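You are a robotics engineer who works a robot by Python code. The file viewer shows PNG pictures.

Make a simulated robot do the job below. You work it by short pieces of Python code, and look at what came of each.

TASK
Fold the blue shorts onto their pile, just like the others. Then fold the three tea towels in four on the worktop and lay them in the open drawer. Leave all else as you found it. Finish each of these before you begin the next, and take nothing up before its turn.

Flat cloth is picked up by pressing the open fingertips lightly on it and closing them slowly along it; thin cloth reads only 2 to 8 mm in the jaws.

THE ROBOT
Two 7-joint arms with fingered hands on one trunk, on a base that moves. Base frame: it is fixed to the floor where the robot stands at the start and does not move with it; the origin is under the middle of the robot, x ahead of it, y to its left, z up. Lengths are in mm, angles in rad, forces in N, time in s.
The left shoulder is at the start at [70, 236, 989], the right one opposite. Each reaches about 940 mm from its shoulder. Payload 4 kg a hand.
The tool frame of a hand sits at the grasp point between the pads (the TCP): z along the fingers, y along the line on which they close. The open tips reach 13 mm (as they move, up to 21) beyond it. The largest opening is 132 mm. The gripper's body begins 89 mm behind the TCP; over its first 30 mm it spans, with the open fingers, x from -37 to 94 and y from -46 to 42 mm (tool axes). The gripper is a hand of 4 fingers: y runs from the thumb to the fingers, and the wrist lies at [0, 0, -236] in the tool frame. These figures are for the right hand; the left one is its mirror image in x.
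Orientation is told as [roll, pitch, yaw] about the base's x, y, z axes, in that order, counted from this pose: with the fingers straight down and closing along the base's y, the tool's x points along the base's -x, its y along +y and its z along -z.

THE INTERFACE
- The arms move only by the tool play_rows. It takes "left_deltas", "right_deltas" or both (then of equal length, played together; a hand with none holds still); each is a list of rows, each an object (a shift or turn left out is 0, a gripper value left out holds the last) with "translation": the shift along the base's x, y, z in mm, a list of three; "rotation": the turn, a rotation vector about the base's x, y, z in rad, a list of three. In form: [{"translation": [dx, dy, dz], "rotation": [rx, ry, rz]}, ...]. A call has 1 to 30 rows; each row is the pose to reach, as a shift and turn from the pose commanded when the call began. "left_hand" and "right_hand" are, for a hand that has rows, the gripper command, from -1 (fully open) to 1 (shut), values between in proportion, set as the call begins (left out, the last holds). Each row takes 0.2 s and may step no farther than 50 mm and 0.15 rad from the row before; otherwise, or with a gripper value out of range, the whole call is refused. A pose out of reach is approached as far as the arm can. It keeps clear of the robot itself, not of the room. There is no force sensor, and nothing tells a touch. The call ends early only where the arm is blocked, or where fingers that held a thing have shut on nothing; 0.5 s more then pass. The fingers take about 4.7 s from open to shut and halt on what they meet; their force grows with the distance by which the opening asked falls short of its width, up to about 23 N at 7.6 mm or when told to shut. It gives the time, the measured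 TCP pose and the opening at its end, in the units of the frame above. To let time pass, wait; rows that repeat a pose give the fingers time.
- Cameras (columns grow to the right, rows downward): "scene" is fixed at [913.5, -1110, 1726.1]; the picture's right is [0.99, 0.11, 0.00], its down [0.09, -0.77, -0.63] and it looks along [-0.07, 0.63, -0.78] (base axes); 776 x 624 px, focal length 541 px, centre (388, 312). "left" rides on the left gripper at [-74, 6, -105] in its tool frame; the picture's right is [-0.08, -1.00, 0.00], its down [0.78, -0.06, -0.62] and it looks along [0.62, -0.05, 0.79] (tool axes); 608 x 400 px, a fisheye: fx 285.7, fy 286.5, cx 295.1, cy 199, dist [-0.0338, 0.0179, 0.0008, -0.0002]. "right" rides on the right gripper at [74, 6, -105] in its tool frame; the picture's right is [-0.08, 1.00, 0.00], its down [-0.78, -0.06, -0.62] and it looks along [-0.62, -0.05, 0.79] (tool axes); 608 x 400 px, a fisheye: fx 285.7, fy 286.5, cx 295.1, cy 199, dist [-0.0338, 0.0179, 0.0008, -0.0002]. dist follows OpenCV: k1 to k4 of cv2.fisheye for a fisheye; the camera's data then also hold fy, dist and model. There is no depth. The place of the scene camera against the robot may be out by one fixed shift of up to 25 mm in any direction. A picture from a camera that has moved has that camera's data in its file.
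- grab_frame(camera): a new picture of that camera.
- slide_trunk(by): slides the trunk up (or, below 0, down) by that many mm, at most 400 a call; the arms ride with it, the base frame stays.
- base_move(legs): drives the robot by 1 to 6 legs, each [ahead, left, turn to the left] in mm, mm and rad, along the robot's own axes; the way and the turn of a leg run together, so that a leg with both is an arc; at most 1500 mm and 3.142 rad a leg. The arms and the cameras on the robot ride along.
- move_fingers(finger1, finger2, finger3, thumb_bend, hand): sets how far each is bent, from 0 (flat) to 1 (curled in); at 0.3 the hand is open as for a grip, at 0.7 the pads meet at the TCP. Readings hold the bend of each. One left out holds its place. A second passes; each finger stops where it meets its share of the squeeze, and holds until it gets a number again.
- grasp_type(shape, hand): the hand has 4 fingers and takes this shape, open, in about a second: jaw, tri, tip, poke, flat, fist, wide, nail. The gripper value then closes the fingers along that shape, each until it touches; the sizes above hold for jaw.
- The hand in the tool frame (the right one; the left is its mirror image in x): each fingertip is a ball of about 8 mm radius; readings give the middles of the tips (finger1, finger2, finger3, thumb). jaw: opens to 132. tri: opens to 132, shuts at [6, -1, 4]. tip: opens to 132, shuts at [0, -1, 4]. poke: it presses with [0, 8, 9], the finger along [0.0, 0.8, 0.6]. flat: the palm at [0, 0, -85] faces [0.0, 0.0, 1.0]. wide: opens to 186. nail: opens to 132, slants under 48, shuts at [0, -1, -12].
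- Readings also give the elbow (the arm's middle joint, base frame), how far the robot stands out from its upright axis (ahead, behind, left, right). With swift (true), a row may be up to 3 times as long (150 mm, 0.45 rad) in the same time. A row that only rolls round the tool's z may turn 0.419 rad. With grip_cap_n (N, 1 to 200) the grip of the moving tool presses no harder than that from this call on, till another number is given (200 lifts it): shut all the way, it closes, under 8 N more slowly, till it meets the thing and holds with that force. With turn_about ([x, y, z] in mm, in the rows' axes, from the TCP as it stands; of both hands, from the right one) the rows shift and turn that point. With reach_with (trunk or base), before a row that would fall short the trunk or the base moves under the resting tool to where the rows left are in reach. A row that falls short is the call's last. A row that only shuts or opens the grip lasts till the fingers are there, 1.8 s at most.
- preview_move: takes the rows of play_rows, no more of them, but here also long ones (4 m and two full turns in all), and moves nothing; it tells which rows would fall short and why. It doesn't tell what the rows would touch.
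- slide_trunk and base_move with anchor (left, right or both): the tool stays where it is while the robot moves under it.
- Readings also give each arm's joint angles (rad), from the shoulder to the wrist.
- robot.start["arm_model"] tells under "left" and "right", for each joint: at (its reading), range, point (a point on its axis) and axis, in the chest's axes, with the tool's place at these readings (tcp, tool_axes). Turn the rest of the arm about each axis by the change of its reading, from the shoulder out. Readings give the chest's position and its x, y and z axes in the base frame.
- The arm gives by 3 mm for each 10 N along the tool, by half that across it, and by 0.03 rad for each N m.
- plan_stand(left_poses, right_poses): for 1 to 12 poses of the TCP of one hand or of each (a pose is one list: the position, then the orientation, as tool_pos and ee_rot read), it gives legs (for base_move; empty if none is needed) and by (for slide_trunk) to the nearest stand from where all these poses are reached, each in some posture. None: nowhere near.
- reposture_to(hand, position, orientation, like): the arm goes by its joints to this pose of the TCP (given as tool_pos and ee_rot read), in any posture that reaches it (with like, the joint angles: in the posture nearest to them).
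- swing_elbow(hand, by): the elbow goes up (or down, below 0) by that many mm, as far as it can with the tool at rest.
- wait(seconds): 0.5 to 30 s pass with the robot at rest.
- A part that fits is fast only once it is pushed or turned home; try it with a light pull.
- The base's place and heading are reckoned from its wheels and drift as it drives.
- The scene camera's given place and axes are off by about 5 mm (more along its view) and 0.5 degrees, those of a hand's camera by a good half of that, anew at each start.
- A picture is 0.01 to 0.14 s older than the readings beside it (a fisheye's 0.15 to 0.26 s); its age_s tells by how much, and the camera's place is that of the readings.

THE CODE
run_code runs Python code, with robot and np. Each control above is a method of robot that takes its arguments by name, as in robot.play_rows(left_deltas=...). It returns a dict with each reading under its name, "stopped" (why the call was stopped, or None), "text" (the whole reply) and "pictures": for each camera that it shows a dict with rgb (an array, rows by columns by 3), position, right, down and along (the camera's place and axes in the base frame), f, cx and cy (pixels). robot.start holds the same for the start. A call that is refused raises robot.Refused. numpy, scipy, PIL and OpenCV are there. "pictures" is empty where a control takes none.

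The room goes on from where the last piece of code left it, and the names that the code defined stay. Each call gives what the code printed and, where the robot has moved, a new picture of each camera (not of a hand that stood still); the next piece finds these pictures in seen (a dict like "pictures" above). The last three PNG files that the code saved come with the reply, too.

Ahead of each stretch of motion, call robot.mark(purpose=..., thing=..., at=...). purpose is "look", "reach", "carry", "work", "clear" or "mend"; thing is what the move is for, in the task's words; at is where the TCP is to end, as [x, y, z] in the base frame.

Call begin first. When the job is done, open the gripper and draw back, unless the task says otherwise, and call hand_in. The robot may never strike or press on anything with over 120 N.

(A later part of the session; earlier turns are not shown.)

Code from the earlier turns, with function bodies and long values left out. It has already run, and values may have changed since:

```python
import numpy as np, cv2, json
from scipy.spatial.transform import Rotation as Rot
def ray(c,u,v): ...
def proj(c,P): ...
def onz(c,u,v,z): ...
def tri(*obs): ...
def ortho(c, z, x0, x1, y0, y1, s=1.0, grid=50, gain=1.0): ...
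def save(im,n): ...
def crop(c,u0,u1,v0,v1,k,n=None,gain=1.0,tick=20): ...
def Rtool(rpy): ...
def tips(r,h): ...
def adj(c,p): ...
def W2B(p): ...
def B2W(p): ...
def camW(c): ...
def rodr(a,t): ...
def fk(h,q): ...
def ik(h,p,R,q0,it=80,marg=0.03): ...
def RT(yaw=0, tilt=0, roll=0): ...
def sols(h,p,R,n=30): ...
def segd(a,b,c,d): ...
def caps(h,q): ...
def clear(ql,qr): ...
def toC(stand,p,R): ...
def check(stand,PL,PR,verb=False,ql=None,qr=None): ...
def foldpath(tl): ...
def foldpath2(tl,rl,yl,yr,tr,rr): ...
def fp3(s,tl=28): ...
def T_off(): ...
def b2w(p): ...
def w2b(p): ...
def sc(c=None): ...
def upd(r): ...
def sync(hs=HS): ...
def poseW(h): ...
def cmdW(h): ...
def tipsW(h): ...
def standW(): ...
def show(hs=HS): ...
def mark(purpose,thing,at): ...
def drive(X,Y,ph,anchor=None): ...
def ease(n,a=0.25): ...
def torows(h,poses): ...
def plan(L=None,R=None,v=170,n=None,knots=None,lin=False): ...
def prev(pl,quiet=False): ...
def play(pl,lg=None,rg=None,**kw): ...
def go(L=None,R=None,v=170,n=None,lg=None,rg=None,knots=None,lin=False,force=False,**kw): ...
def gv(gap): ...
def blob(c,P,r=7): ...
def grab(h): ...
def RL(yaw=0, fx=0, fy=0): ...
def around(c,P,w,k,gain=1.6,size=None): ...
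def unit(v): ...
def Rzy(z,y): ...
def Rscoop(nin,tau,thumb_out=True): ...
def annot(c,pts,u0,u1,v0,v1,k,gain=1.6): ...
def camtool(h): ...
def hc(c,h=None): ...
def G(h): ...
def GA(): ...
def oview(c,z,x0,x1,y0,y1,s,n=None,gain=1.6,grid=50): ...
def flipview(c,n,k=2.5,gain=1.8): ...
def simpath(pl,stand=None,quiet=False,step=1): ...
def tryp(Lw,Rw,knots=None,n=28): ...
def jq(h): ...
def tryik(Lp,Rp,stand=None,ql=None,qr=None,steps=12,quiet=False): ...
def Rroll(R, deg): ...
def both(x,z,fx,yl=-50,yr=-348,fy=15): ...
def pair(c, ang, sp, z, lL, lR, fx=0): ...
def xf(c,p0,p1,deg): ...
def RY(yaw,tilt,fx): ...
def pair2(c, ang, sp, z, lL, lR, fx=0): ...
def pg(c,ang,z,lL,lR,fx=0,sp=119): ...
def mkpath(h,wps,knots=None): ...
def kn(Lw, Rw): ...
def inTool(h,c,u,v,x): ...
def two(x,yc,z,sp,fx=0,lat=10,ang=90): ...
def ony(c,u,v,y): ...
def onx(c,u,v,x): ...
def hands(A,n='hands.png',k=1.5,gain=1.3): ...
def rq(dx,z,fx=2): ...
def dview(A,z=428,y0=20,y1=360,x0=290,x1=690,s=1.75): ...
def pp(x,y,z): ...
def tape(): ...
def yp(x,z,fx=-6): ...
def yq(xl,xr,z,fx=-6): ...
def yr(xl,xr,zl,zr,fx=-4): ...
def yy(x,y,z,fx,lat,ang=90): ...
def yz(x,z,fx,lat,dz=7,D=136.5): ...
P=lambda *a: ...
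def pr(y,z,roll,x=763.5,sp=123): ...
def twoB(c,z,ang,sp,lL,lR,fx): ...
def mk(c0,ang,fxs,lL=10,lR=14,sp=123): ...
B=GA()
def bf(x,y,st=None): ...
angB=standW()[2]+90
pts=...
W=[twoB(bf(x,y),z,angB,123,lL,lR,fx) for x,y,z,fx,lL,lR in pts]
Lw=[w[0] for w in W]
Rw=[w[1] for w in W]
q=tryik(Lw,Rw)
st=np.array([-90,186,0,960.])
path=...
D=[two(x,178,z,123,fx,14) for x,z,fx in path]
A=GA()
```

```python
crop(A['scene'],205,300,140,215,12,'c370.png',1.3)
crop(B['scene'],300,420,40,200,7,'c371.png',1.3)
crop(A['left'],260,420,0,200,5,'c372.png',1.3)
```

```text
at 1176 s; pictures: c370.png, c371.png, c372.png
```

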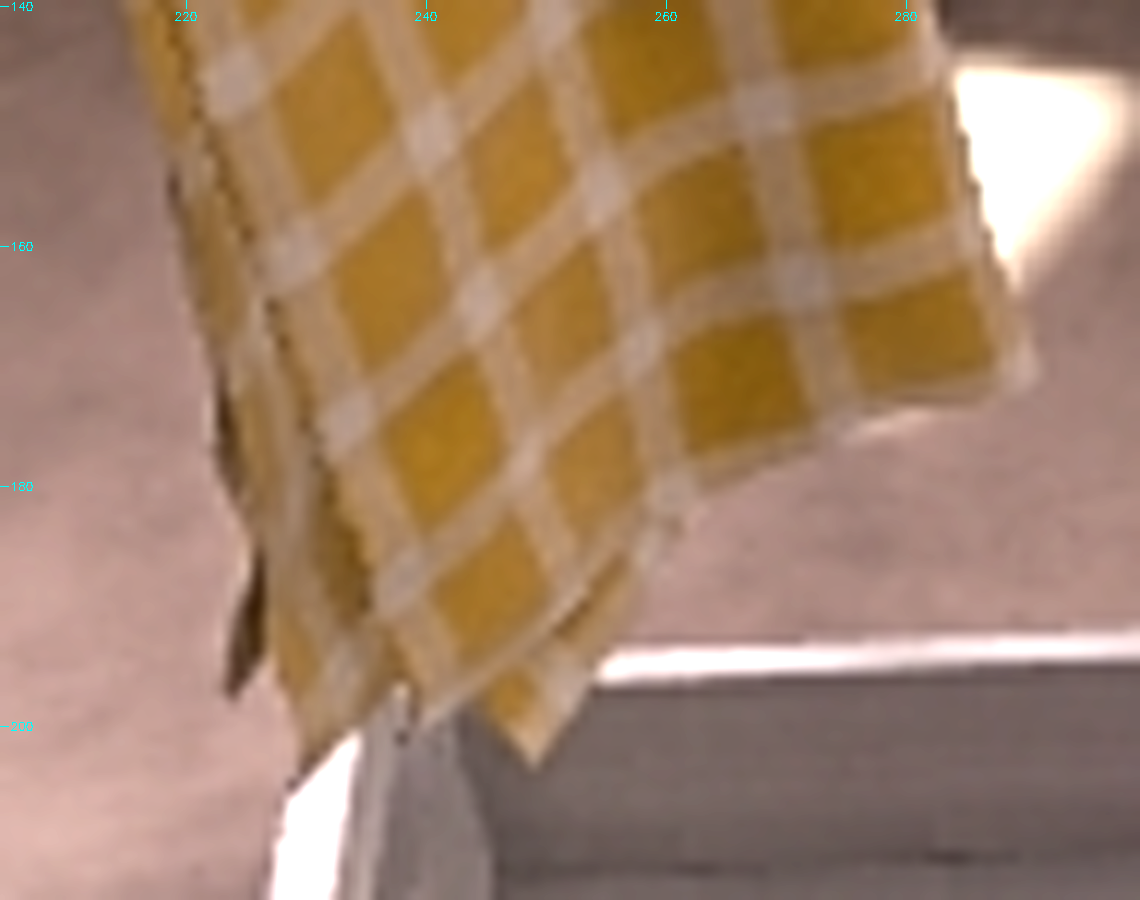

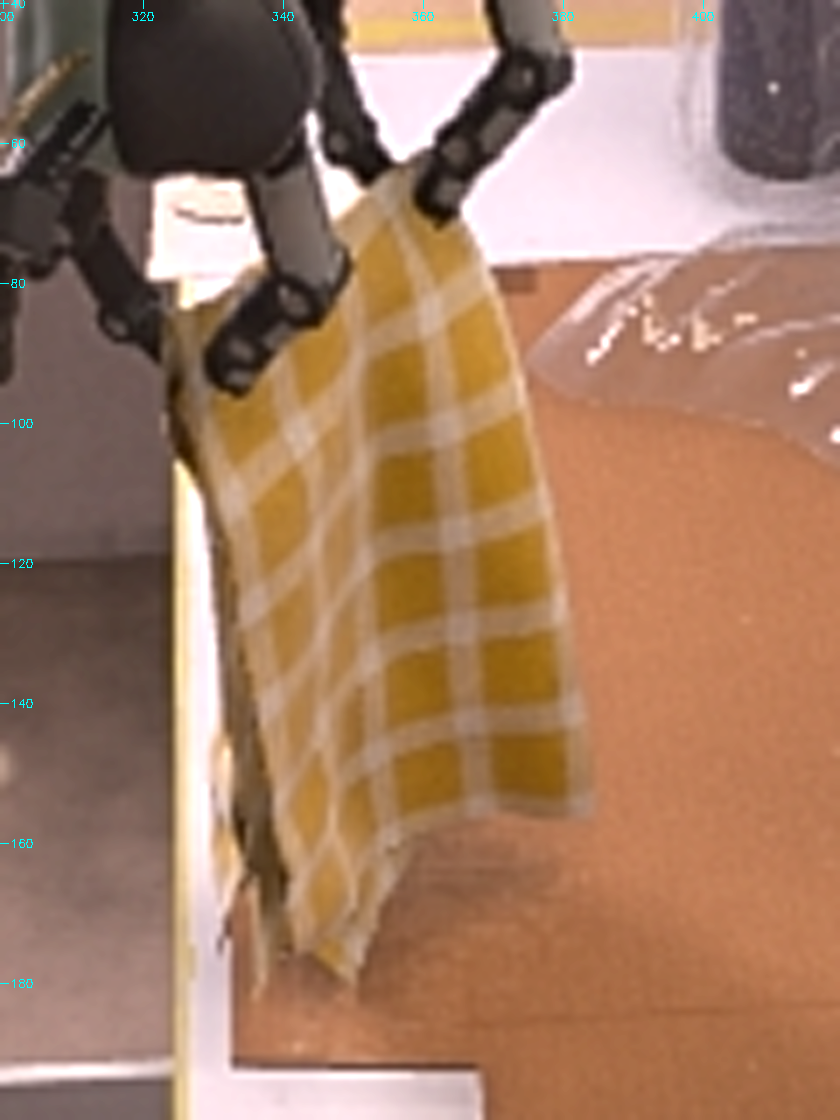

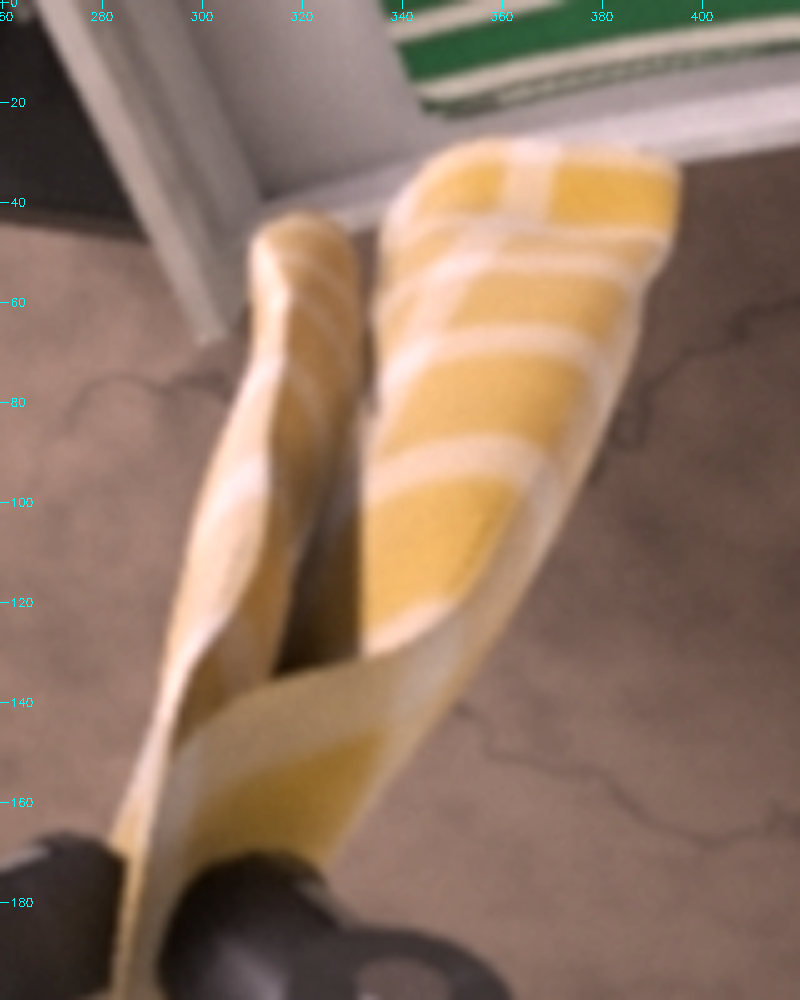

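```python
def inF(c,cen,ang):
    # camera expressed in the crest frame: x along crest (towards left hand), y = finger side, z up
    R=Rot.from_euler('z',-ang,degrees=True).as_matrix();d=dict(c)
    d['position']=R@(np.array(c['position'],float)-np.array(cen,float))
    for k in('right','down','along'): d[k]=R@np.array(c[k],float)
    return d
S=A['scene']
c1=inF(S,(763.3,-20.5,1115.8),0);c2=inF(S,(690,-40,1115.5),61.6);cen=(poseW('left')[0]+poseW('right')[0])/2;c3=inF(S,cen,61.6)
obs={'outT':[(353,158),(342.5,176),(239.5,200.3)],'inT':[(361.5,167.5),(350,181),(249,203.5)],'inF':[(342.5,159),(336.5,182),(229.5,204.5)],'outF':[(337.5,148),(331,176),(223.7,197.8)],'tubeT':[(411,170.5),(384,156),(290.5,171.5)]}
for k,o in obs.items():
    print(k,tri((c1,*o[0]),(c2,*o[1])),tri((c1,*o[0]),(c3,*o[2])))
print('tipR',tri((c1,352,77),(c2,333,93)),'tipL',tri((c1,404,77),(c2,362,69)))
```

```text
outT (array([ -64.3,  -12.3, -222.2]), [1.3, 1.3]) (array([ -64.2,    2.1, -231.8]), [0.9, 0.9])
inT (array([ -43.9,  -21.1, -247.7]), [2.4, 2.4]) (array([ -42.9,   -5.5, -256.2]), [0.0, 0.0])
inF (array([ -91.4,   -9.8, -224.2]), [0.0, 0.0]) (array([ -90.6,   10.4, -233.5]), [4.0, 4.0])
outF (array([-103. ,   -2. , -198.1]), [2.1, 2.1]) (array([-102.1,   11.4, -202.7]), [1.8, 1.8])
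tubeT (array([  82.3,  -59.1, -238.9]), [4.6, 4.6]) (array([  85. ,  -52.2, -235.8]), [2.4, 2.4])
tipR (array([-55. ,  -0.1,  -9.7]), [0.0, 0.0]) tipL (array([ 64.6, -13.8,  -7. ]), [0.2, 0.2])
at 1176 s; pictures: none, as the robot has not moved
```

```python
mark('carry','yellow tea towel',P(215,178,1125))
drive(-90,186,0)
show()
A=GA();hands(A,'h373.png')
```

```text
left W [ 211.   241.7 1126. ] cmd [ 211.   241.7 1126. ] z [-0.24 -0.24 -0.94] y [-0.97  0.01  0.25] gap 2.4 q [ 2.11  0.65 -1.72  2.37 -1.05  0.6   0.35]
right W [ 210.2  119.5 1125.7] cmd [ 210.2  119.5 1125.7] z [-0.23  0.24 -0.94] y [-0.97  0.    0.24] gap 6.5 q [ 1.99  0.7  -1.58  2.39 -1.18  0.59  0.32]
stand [ -95.5  190.5   -0.2 1303.3] t 1178.8
at 1181 s; pictures: scene, right, left, h373.png
```

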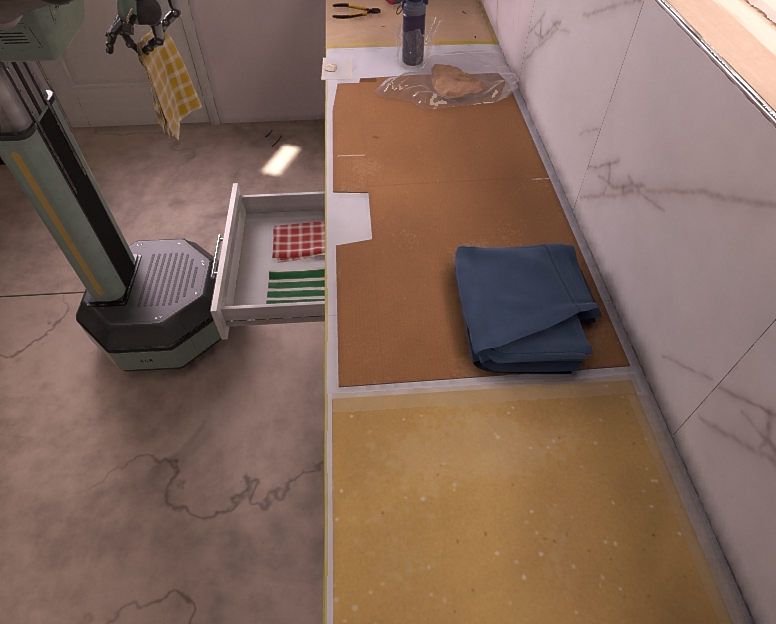

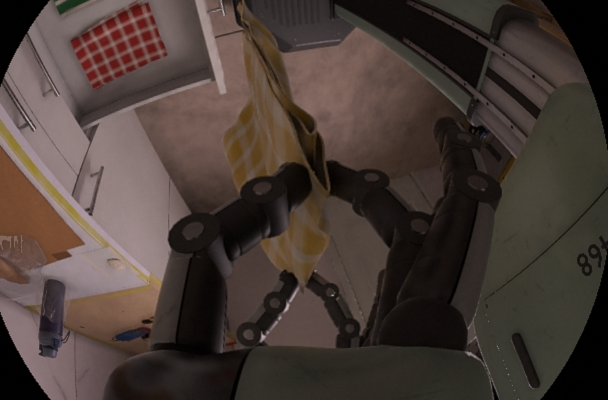

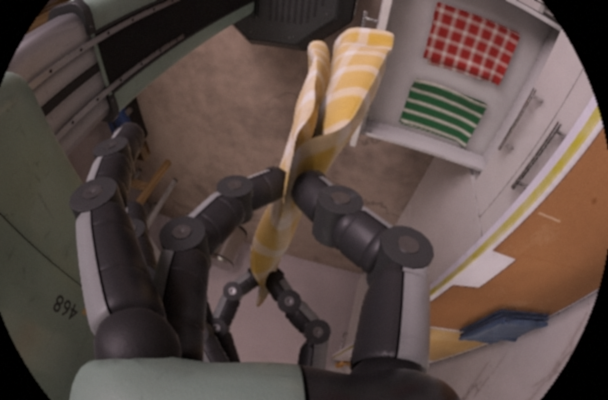

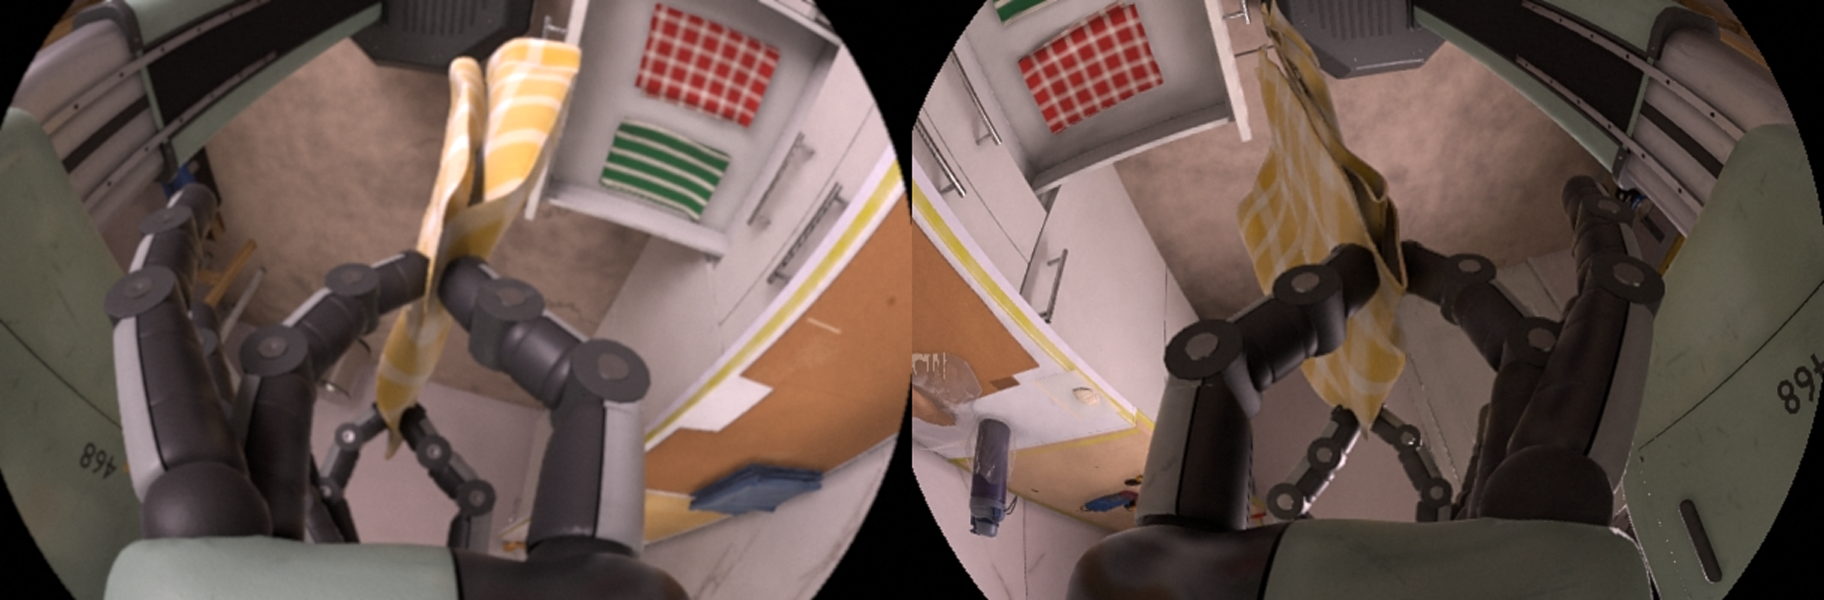

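```python
mark('carry','yellow tea towel',P(210,180,795))
upd(robot.slide_trunk(by=-330));sync()
show()
A=GA();hands(A,'h374.png')
im=dview(A,430,-200,380,240,720)
```

```text
left W [210.9 241.5 796.2] cmd [210.9 241.5 796.2] z [-0.24 -0.24 -0.94] y [-0.97  0.01  0.25] gap 2.4 q [ 2.11  0.65 -1.72  2.37 -1.04  0.6   0.35]
right W [210.4 119.7 796.3] cmd [210.4 119.7 796.3] z [-0.23  0.24 -0.94] y [-0.97  0.    0.24] gap 6.5 q [ 1.99  0.7  -1.58  2.39 -1.18  0.59  0.32]
stand [-95.4 190.4  -0.2 973.7] t 1186.1
at 1187 s; pictures: scene, right, left, h374.png
```

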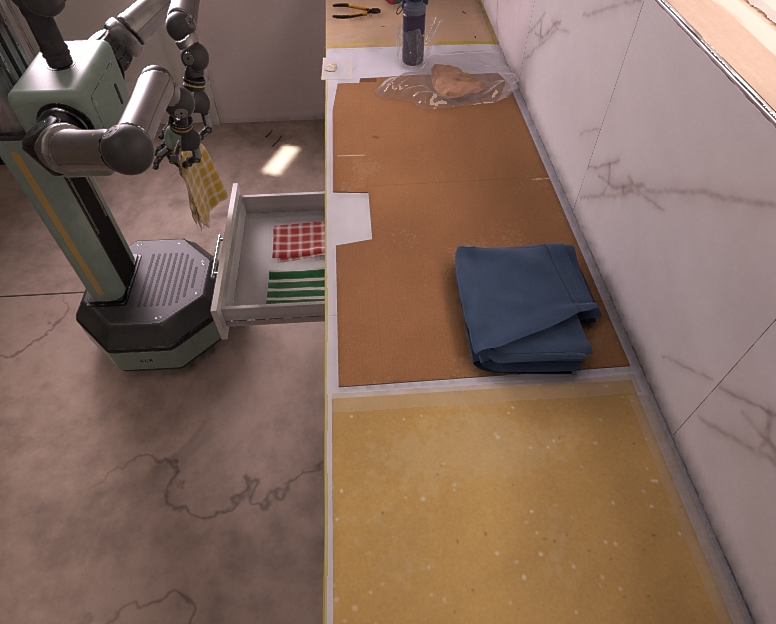

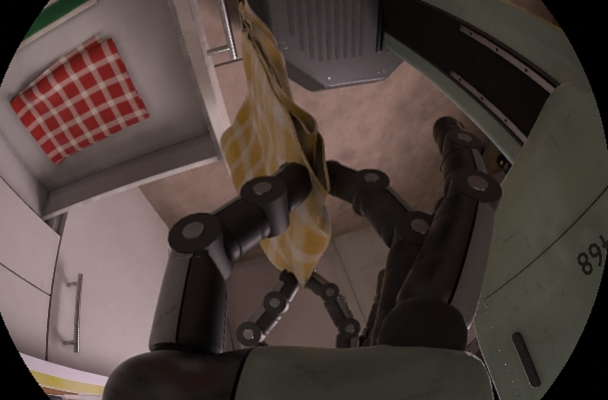

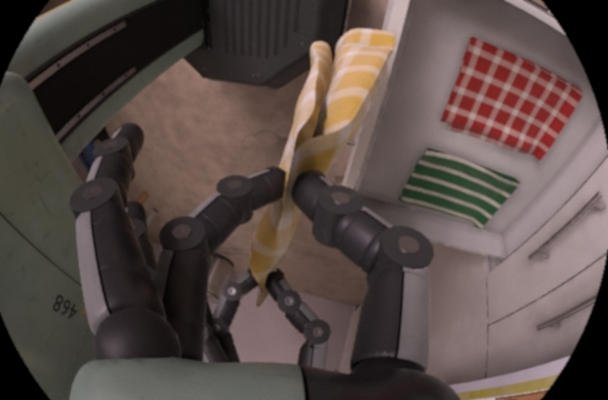

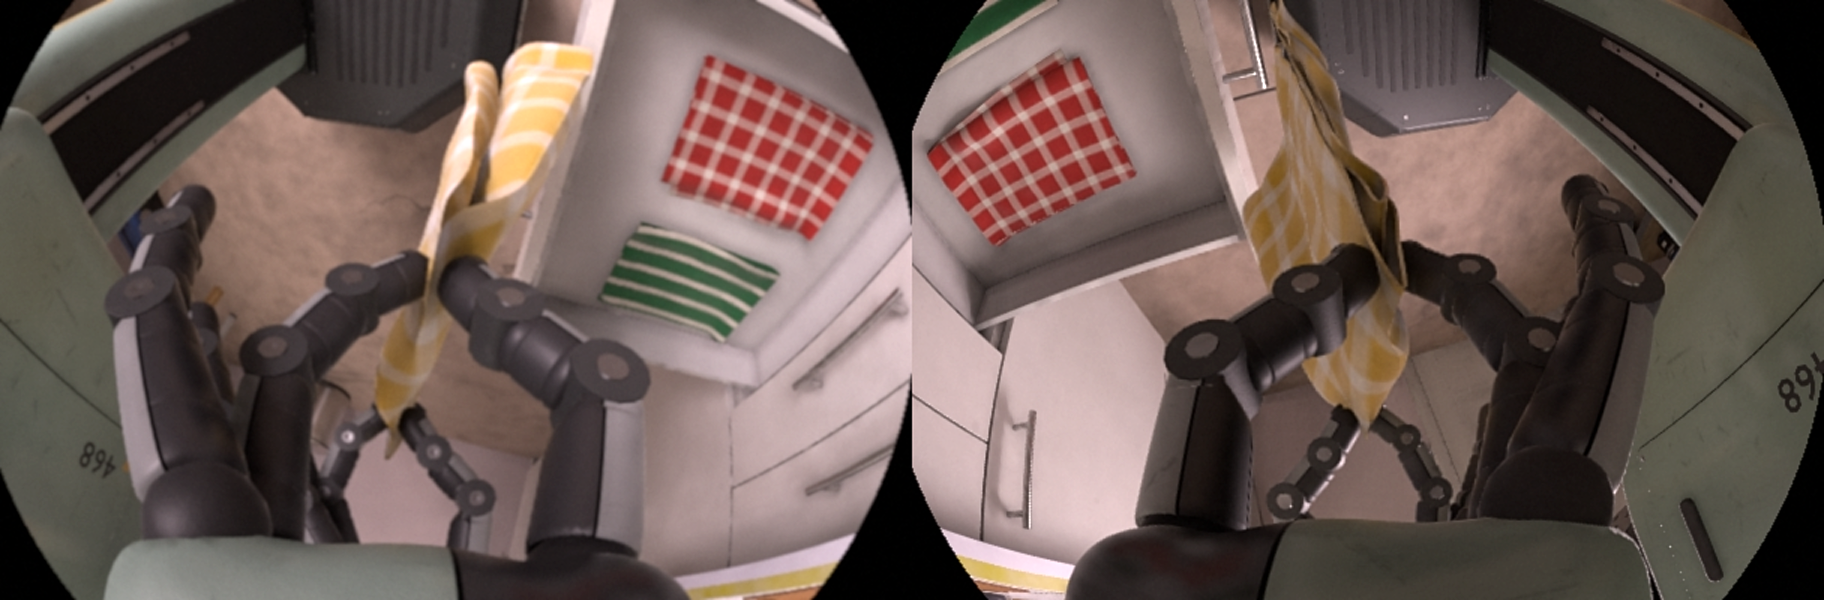

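```python
def dv(A,name,z=428,y0=20,y1=360,x0=290,x1=690,s=1.75):
    a=oview(A['left'],z,x0,x1,y0,y1,s,None,1.3);b=oview(A['right'],z,x0,x1,y0,y1,s,None,1.7);c=oview(A['scene'],z,x0,x1,y0,y1,s,None,1.3)
    save(np.hstack([a,b,c]),name)
dv(A,'o375.png',430,-190,380,240,720,1.15)
crop(A['scene'],170,260,130,240,9,'c375.png',1.3)
print('red front-left',tri((A['left'],471.5,37),(A['right'],149,116)),onz(A['scene'],273.5,225,430))
print('red front-right',tri((A['left'],442,120),(A['right'],112,38)),onz(A['scene'],272.5,258,430))
print('panel left end',onz(A['right'],226.5,166,523),onz(A['scene'],235,183.5,523))
print('tube',tri((A['left'],394,35),(A['right'],224,137)),tri((A['left'],394,35),(A['scene'],227,195)))
```

```text
red front-left (array([396.7, 260.5, 426.9]), [0.7, 0.7]) [399.89721838 253.19992245 430.        ]
red front-right (array([402.6,  95.4, 429.6]), [0.1, 0.1]) [406.77743699  86.4263673  430.        ]
panel left end [275.6860507  347.28911799 523.        ] [270.47721301 379.2198615  523.        ]
tube (array([261.8, 257.4, 561.7]), [1.9, 1.9]) (array([264.6, 259.2, 567. ]), [1.5, 1.5])
at 1187 s; pictures: o375.png, c375.png
```

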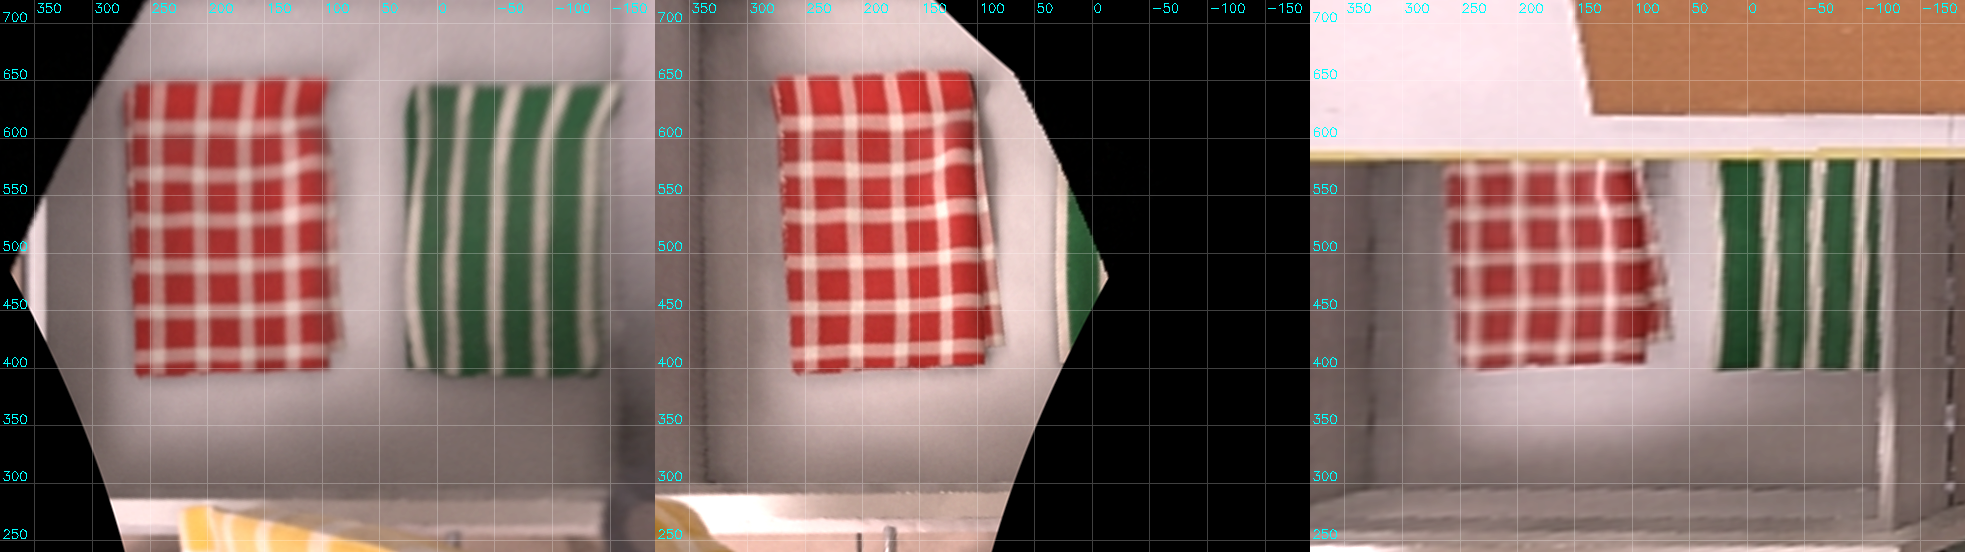

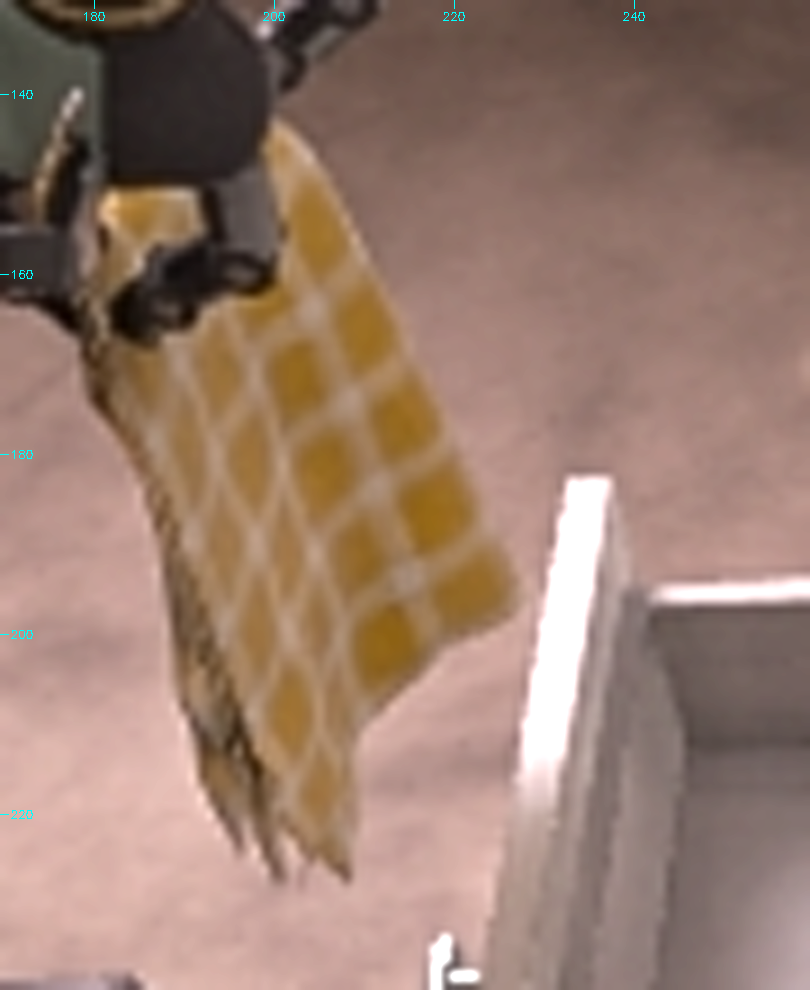

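```python
yc=178
def yz(x,z,fx,lat=14,dz=-7,D=123.5,dx=0):
    sp=np.sqrt(D*D-4*dz*dz-4*dx*dx);a,b=two(x,yc,z,sp,fx,lat);return (a[0]+[dx,0,dz],a[1]),(b[0]+[-dx,0,-dz],b[1])
a,b=yz(196,785,-15,14,-7,123.5,-3)
mark('carry','yellow tea towel',P(196,178,715))
if tryp([a],[b],n=5):
    go([a],[b],n=5)
show()
A=GA();hands(A,'h376.png');crop(A['scene'],160,250,130,240,9,'c376.png',1.3)
```

```text
n 5 every row is in reach
left W [194.  239.6 777. ] cmd [193.  239.3 778. ] z [-0.25 -0.24 -0.94] y [-0.97  0.    0.26] gap 2.4 q [ 2.07  0.65 -1.72  2.42 -1.02  0.54  0.4 ]
right W [199.1 117.  790.7] cmd [199.  116.7 792. ] z [-0.25  0.24 -0.94] y [-0.97 -0.    0.26] gap 6.5 q [ 1.98  0.71 -1.58  2.42 -1.17  0.59  0.34]
stand [-95.4 190.4  -0.2 973.7] t 1188.7
at 1190 s; pictures: scene, right, left, h376.png, c376.png
```

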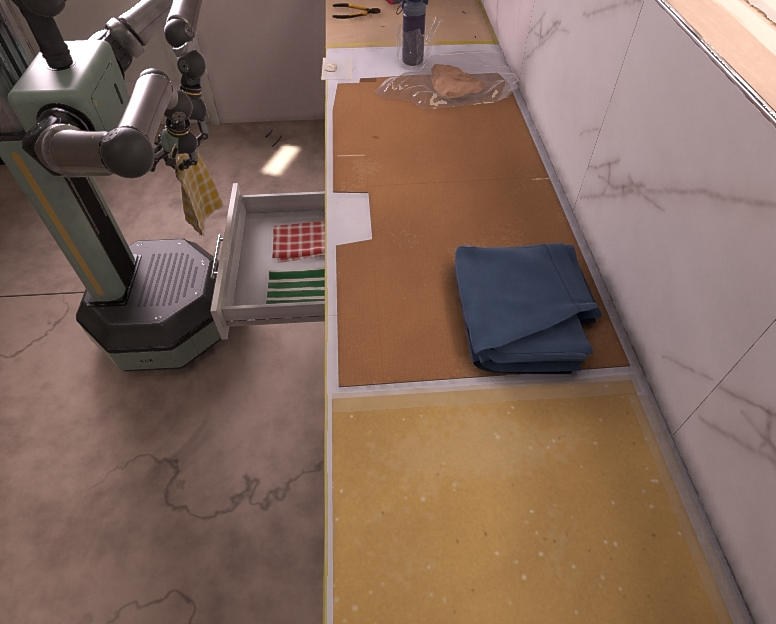

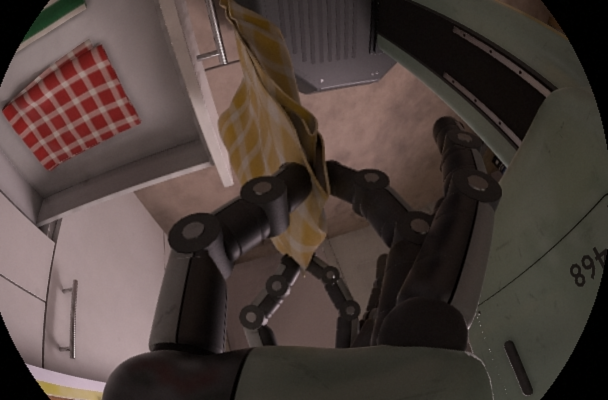

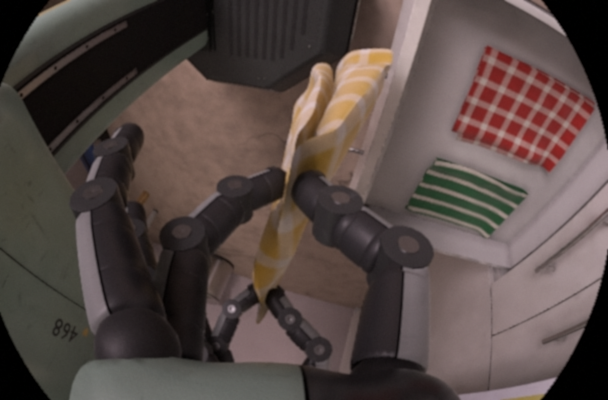

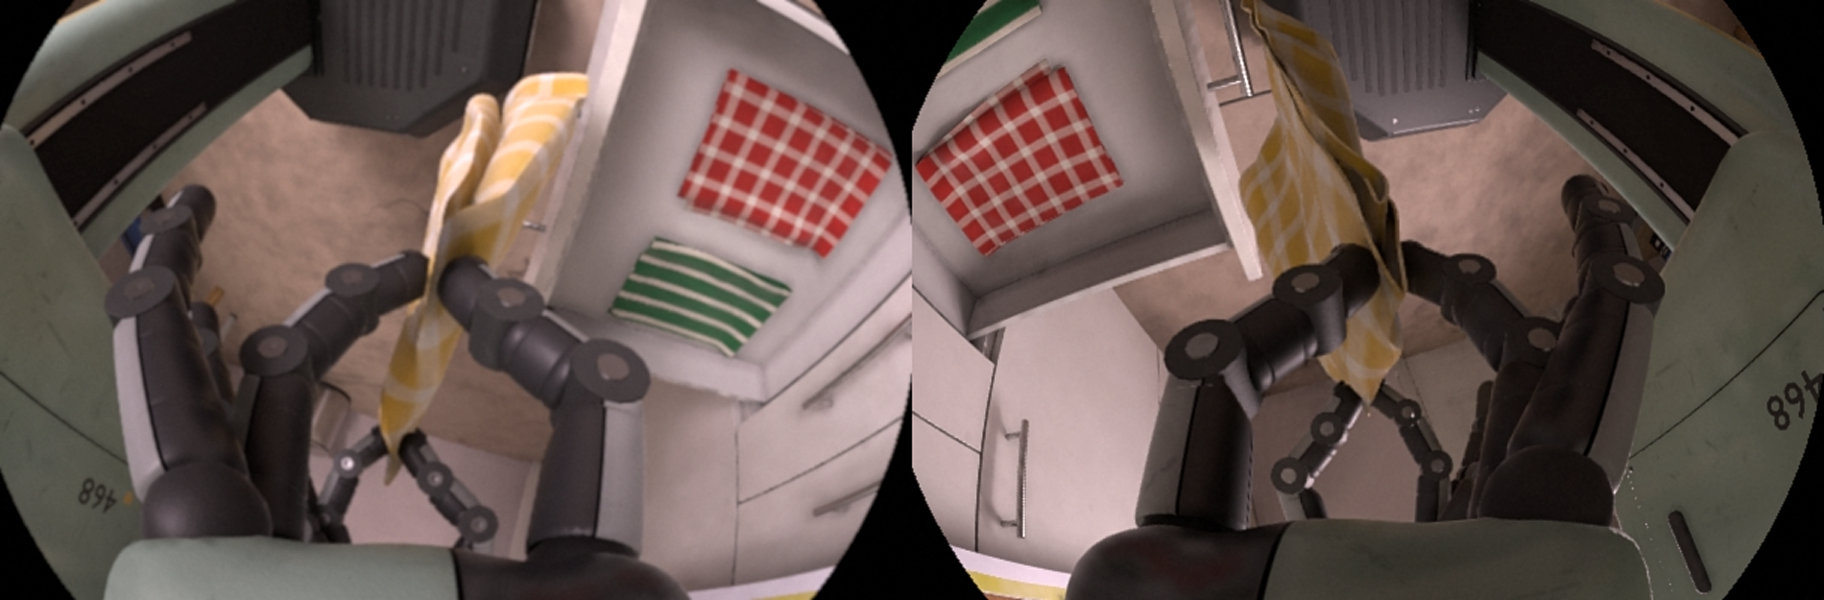

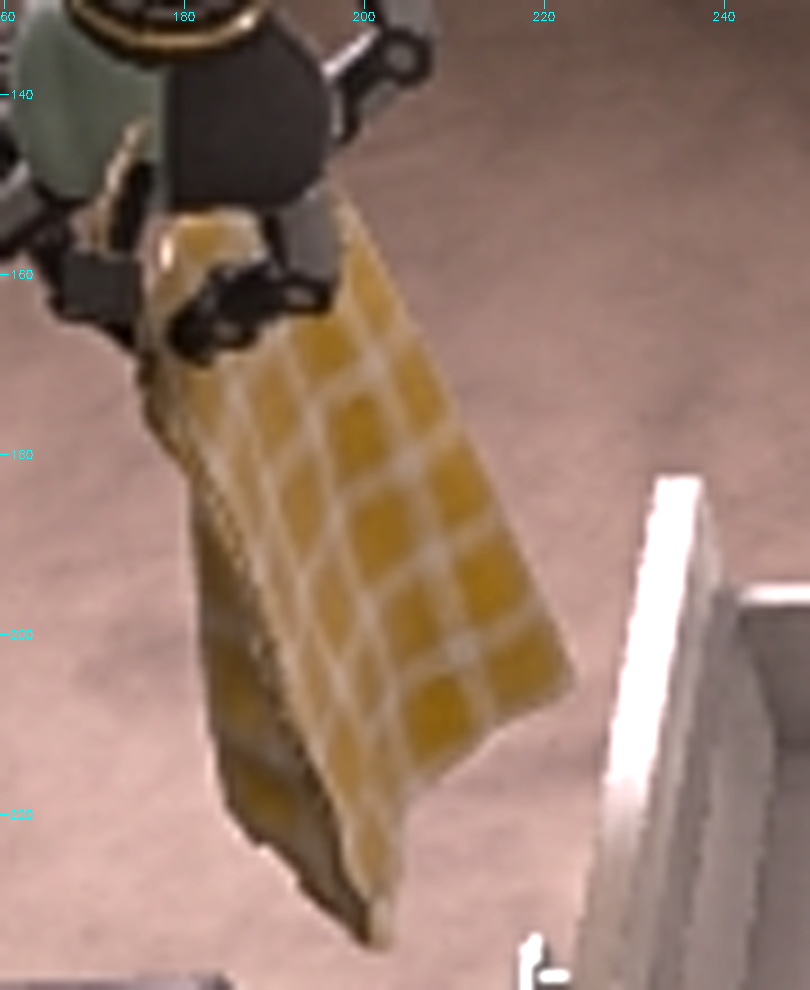

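```python
print('tube',tri((A['left'],391,52),(A['right'],218,128)),tri((A['left'],391,52),(A['scene'],223.3,205)))
print('panel outer top edge',onz(A['left'],402,10,523),onz(A['left'],357,170,523),onz(A['right'],233,182,523),onz(A['right'],203,60,523))
crop(A['left'],330,450,0,200,5,'c377.png',1.0)
a,b=yz(192,712,-16,14,-1,123.5,-5)
print(tryp([a],[b],n=6))
```

```text
tube (array([246.8, 238.7, 553.9]), [2.2, 2.2]) (array([248.2, 236.1, 543.7]), [2.8, 2.8])
panel outer top edge [247.56465997 283.91734301 523.        ] [249.7438956   23.19205931 523.        ] [257.28019832 381.46283872 523.        ] [245.53638454 147.68951232 523.        ]
n 6 every row is in reach
True
at 1190 s; pictures: scene, c377.png
```

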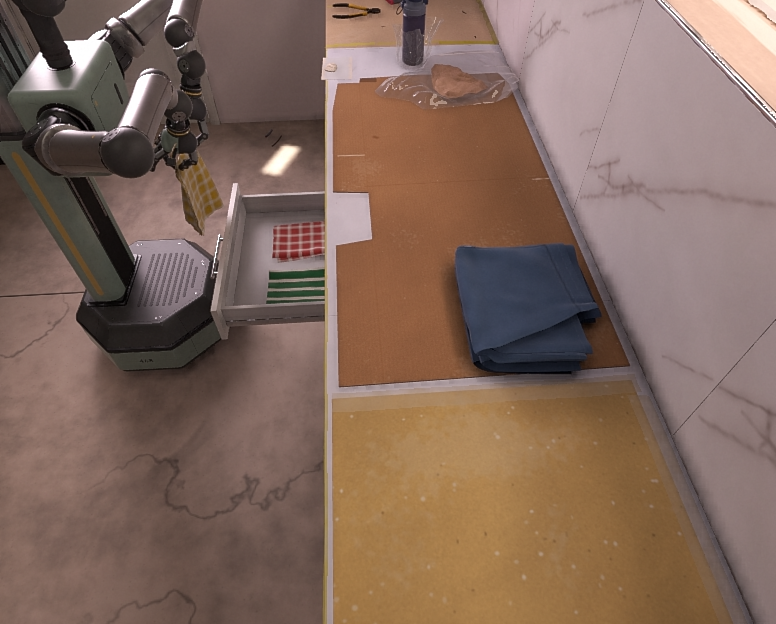

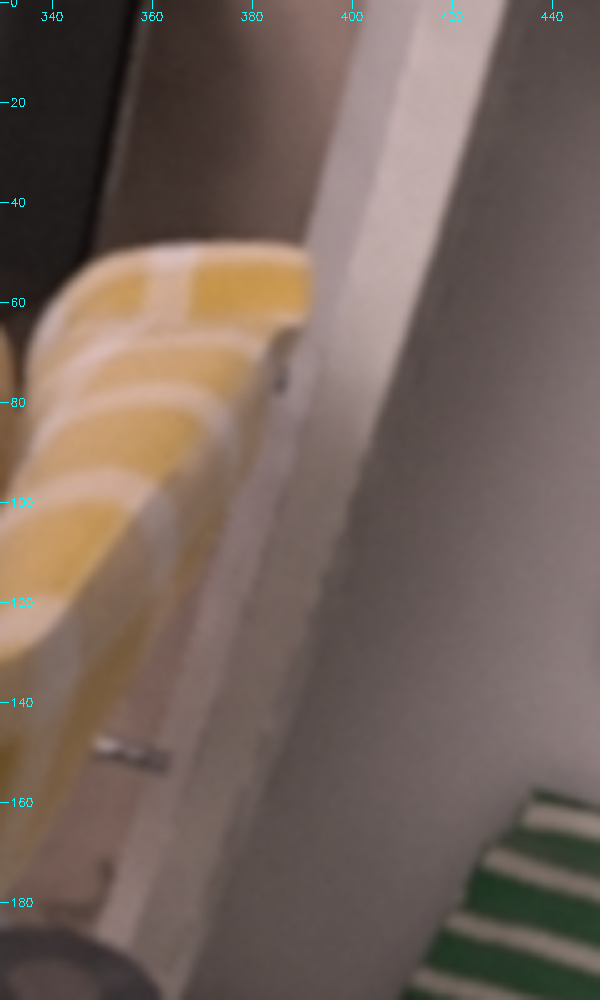

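```python
mark('carry','yellow tea towel',P(575,178,490))
W=[yz(192,755,-16,14,-3,123.5,-5),yz(196,720,-15,14,-1,123.5,-4),yz(268,704,-12,14,0,123.5,-2),yz(335,678,-8,14,0),yz(402,630,-3,14,0)]
Lw=[w[0] for w in W];Rw=[w[1] for w in W]
k=kn(Lw,Rw)
if tryp(Lw,Rw,k,n=20):
    go(Lw,Rw,n=20,knots=k)
show()
A=GA();hands(A,'h378.png');crop(A['scene'],190,320,150,290,7,'c378.png',1.3)
```

```text
n 20 every row is in reach
left W [401.9 239.4 629.1] cmd [402.  239.8 630. ] z [-0.05 -0.25 -0.97] y [-1.    0.    0.05] gap 2.4 q [ 1.82  0.47 -2.04  1.82 -0.94  0.23 -0.19]
right W [401.9 116.9 628.7] cmd [402.  116.3 630. ] z [-0.05  0.25 -0.97] y [-1.    0.    0.06] gap 6.5 q [ 1.72  0.54 -1.9   1.82 -1.07  0.18 -0.27]
stand [-95.4 190.5  -0.2 974. ] t 1194.2
at 1195 s; pictures: scene, right, left, h378.png, c378.png
```

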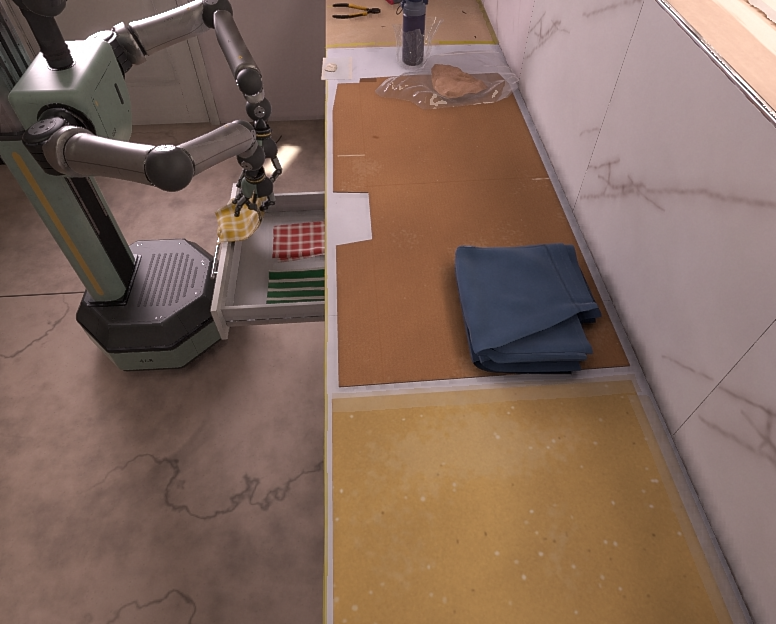

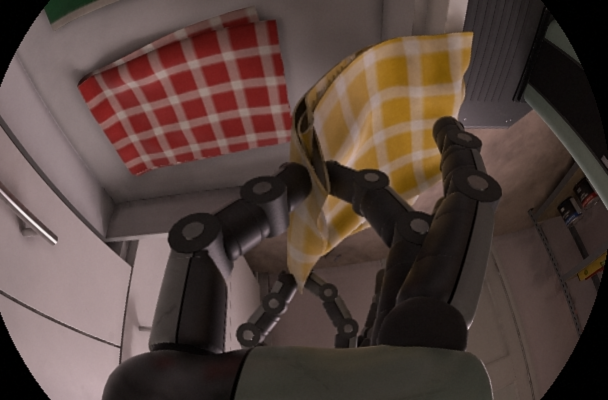

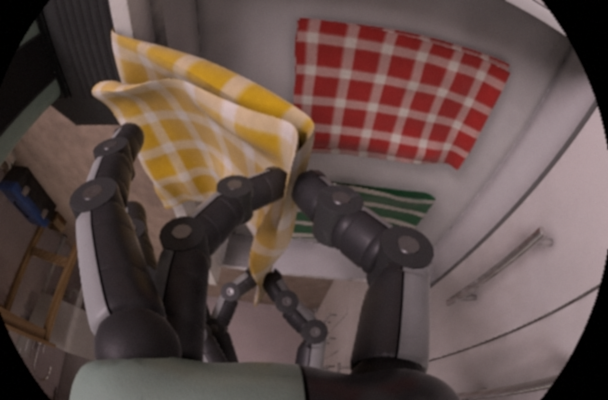

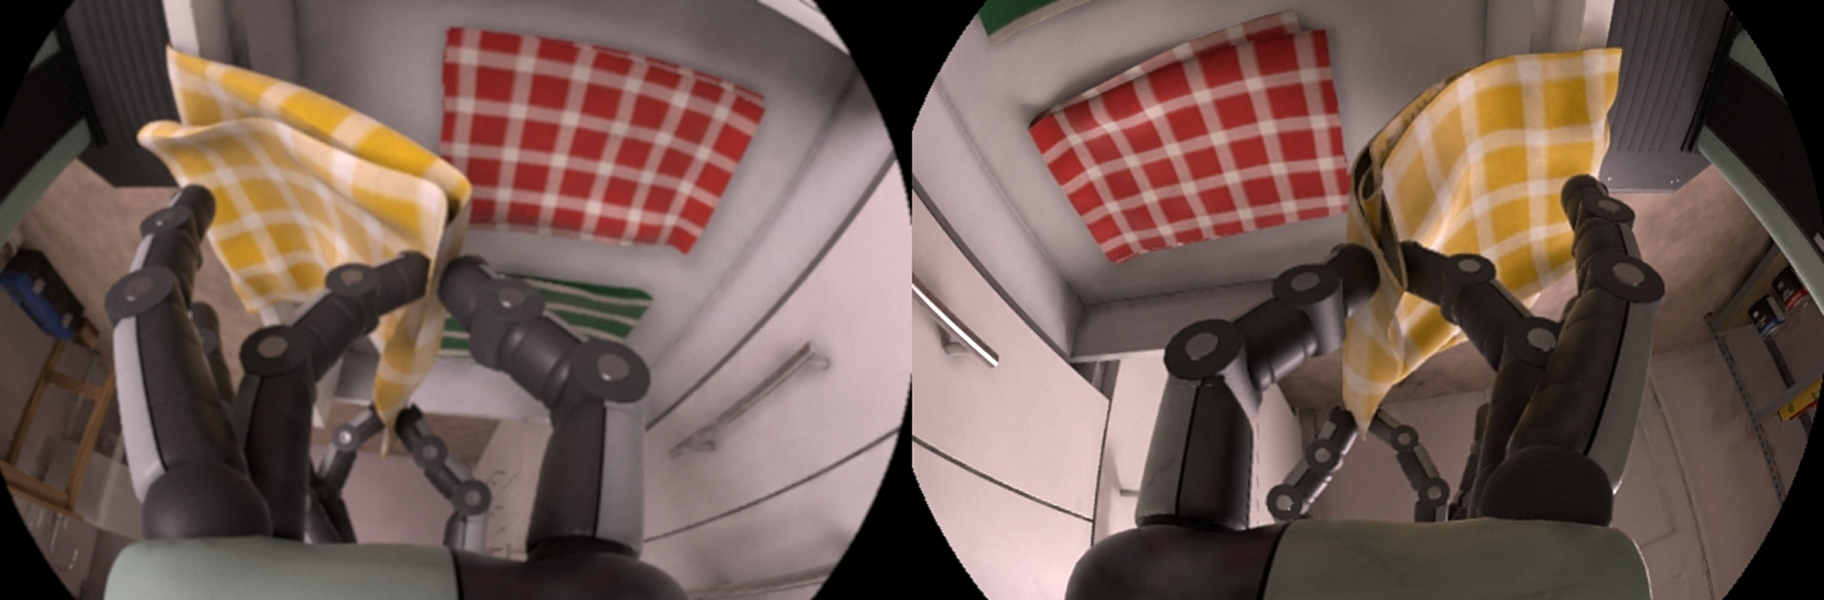

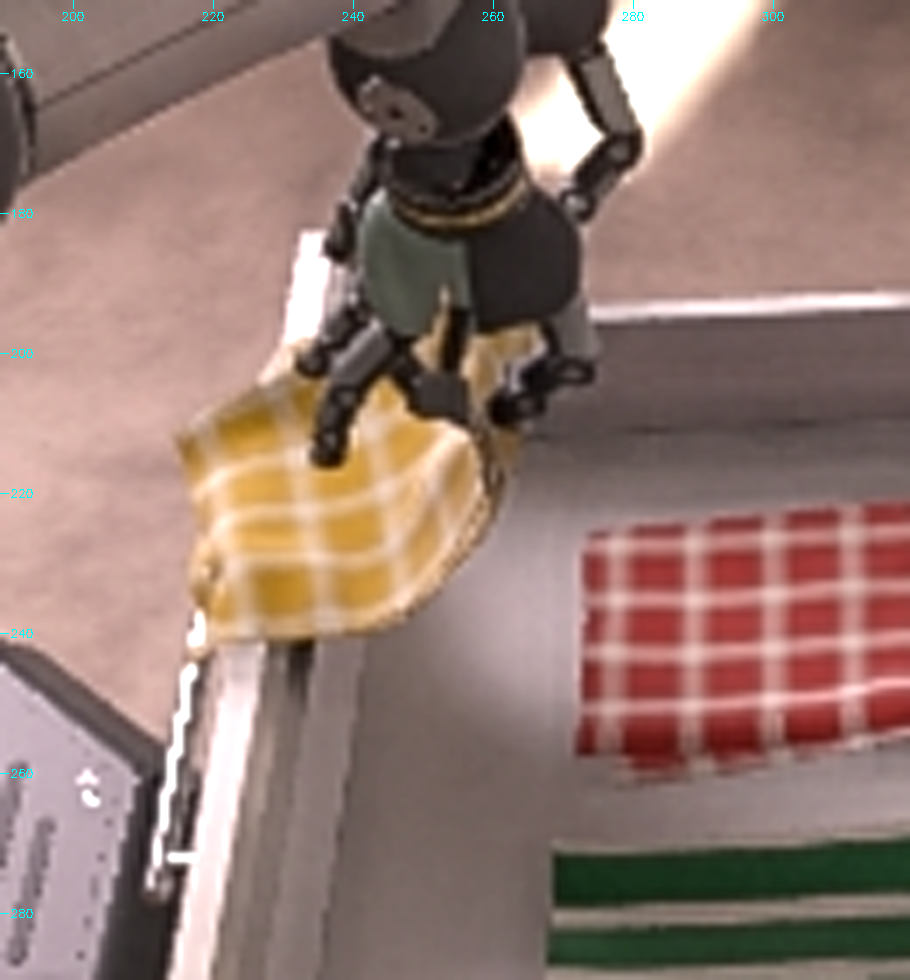

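```python
W=[yz(468,576,3,14,0),yz(530,530,7,14,0),yz(556,510,8,14,0)]
Lw=[w[0] for w in W];Rw=[w[1] for w in W]
k=kn(Lw,Rw)
if tryp(Lw,Rw,k,n=11):
    go(Lw,Rw,n=11,knots=k)
show()
A=GA();hands(A,'h379.png');crop(A['scene'],215,345,170,300,7,'c379.png',1.3);dv(A,'o379.png',440,20,360,290,690,1.75)
```

```text
n 11 every row is in reach
left W [555.7 238.8 509. ] cmd [556.  239.8 510. ] z [ 0.13 -0.24 -0.96] y [-0.99  0.   -0.13] gap 2.4 q [ 1.55  0.24 -2.14  1.18 -0.74  0.2  -0.53]
right W [555.1 118.1 508.7] cmd [556.  116.3 510. ] z [ 0.14  0.24 -0.96] y [-0.99 -0.   -0.14] gap 6.5 q [ 1.49  0.3  -2.01  1.18 -0.83  0.14 -0.64]
stand [-95.4 190.4  -0.2 973.8] t 1197.4
at 1198 s; pictures: scene, right, left, h379.png, c379.png, o379.png
```

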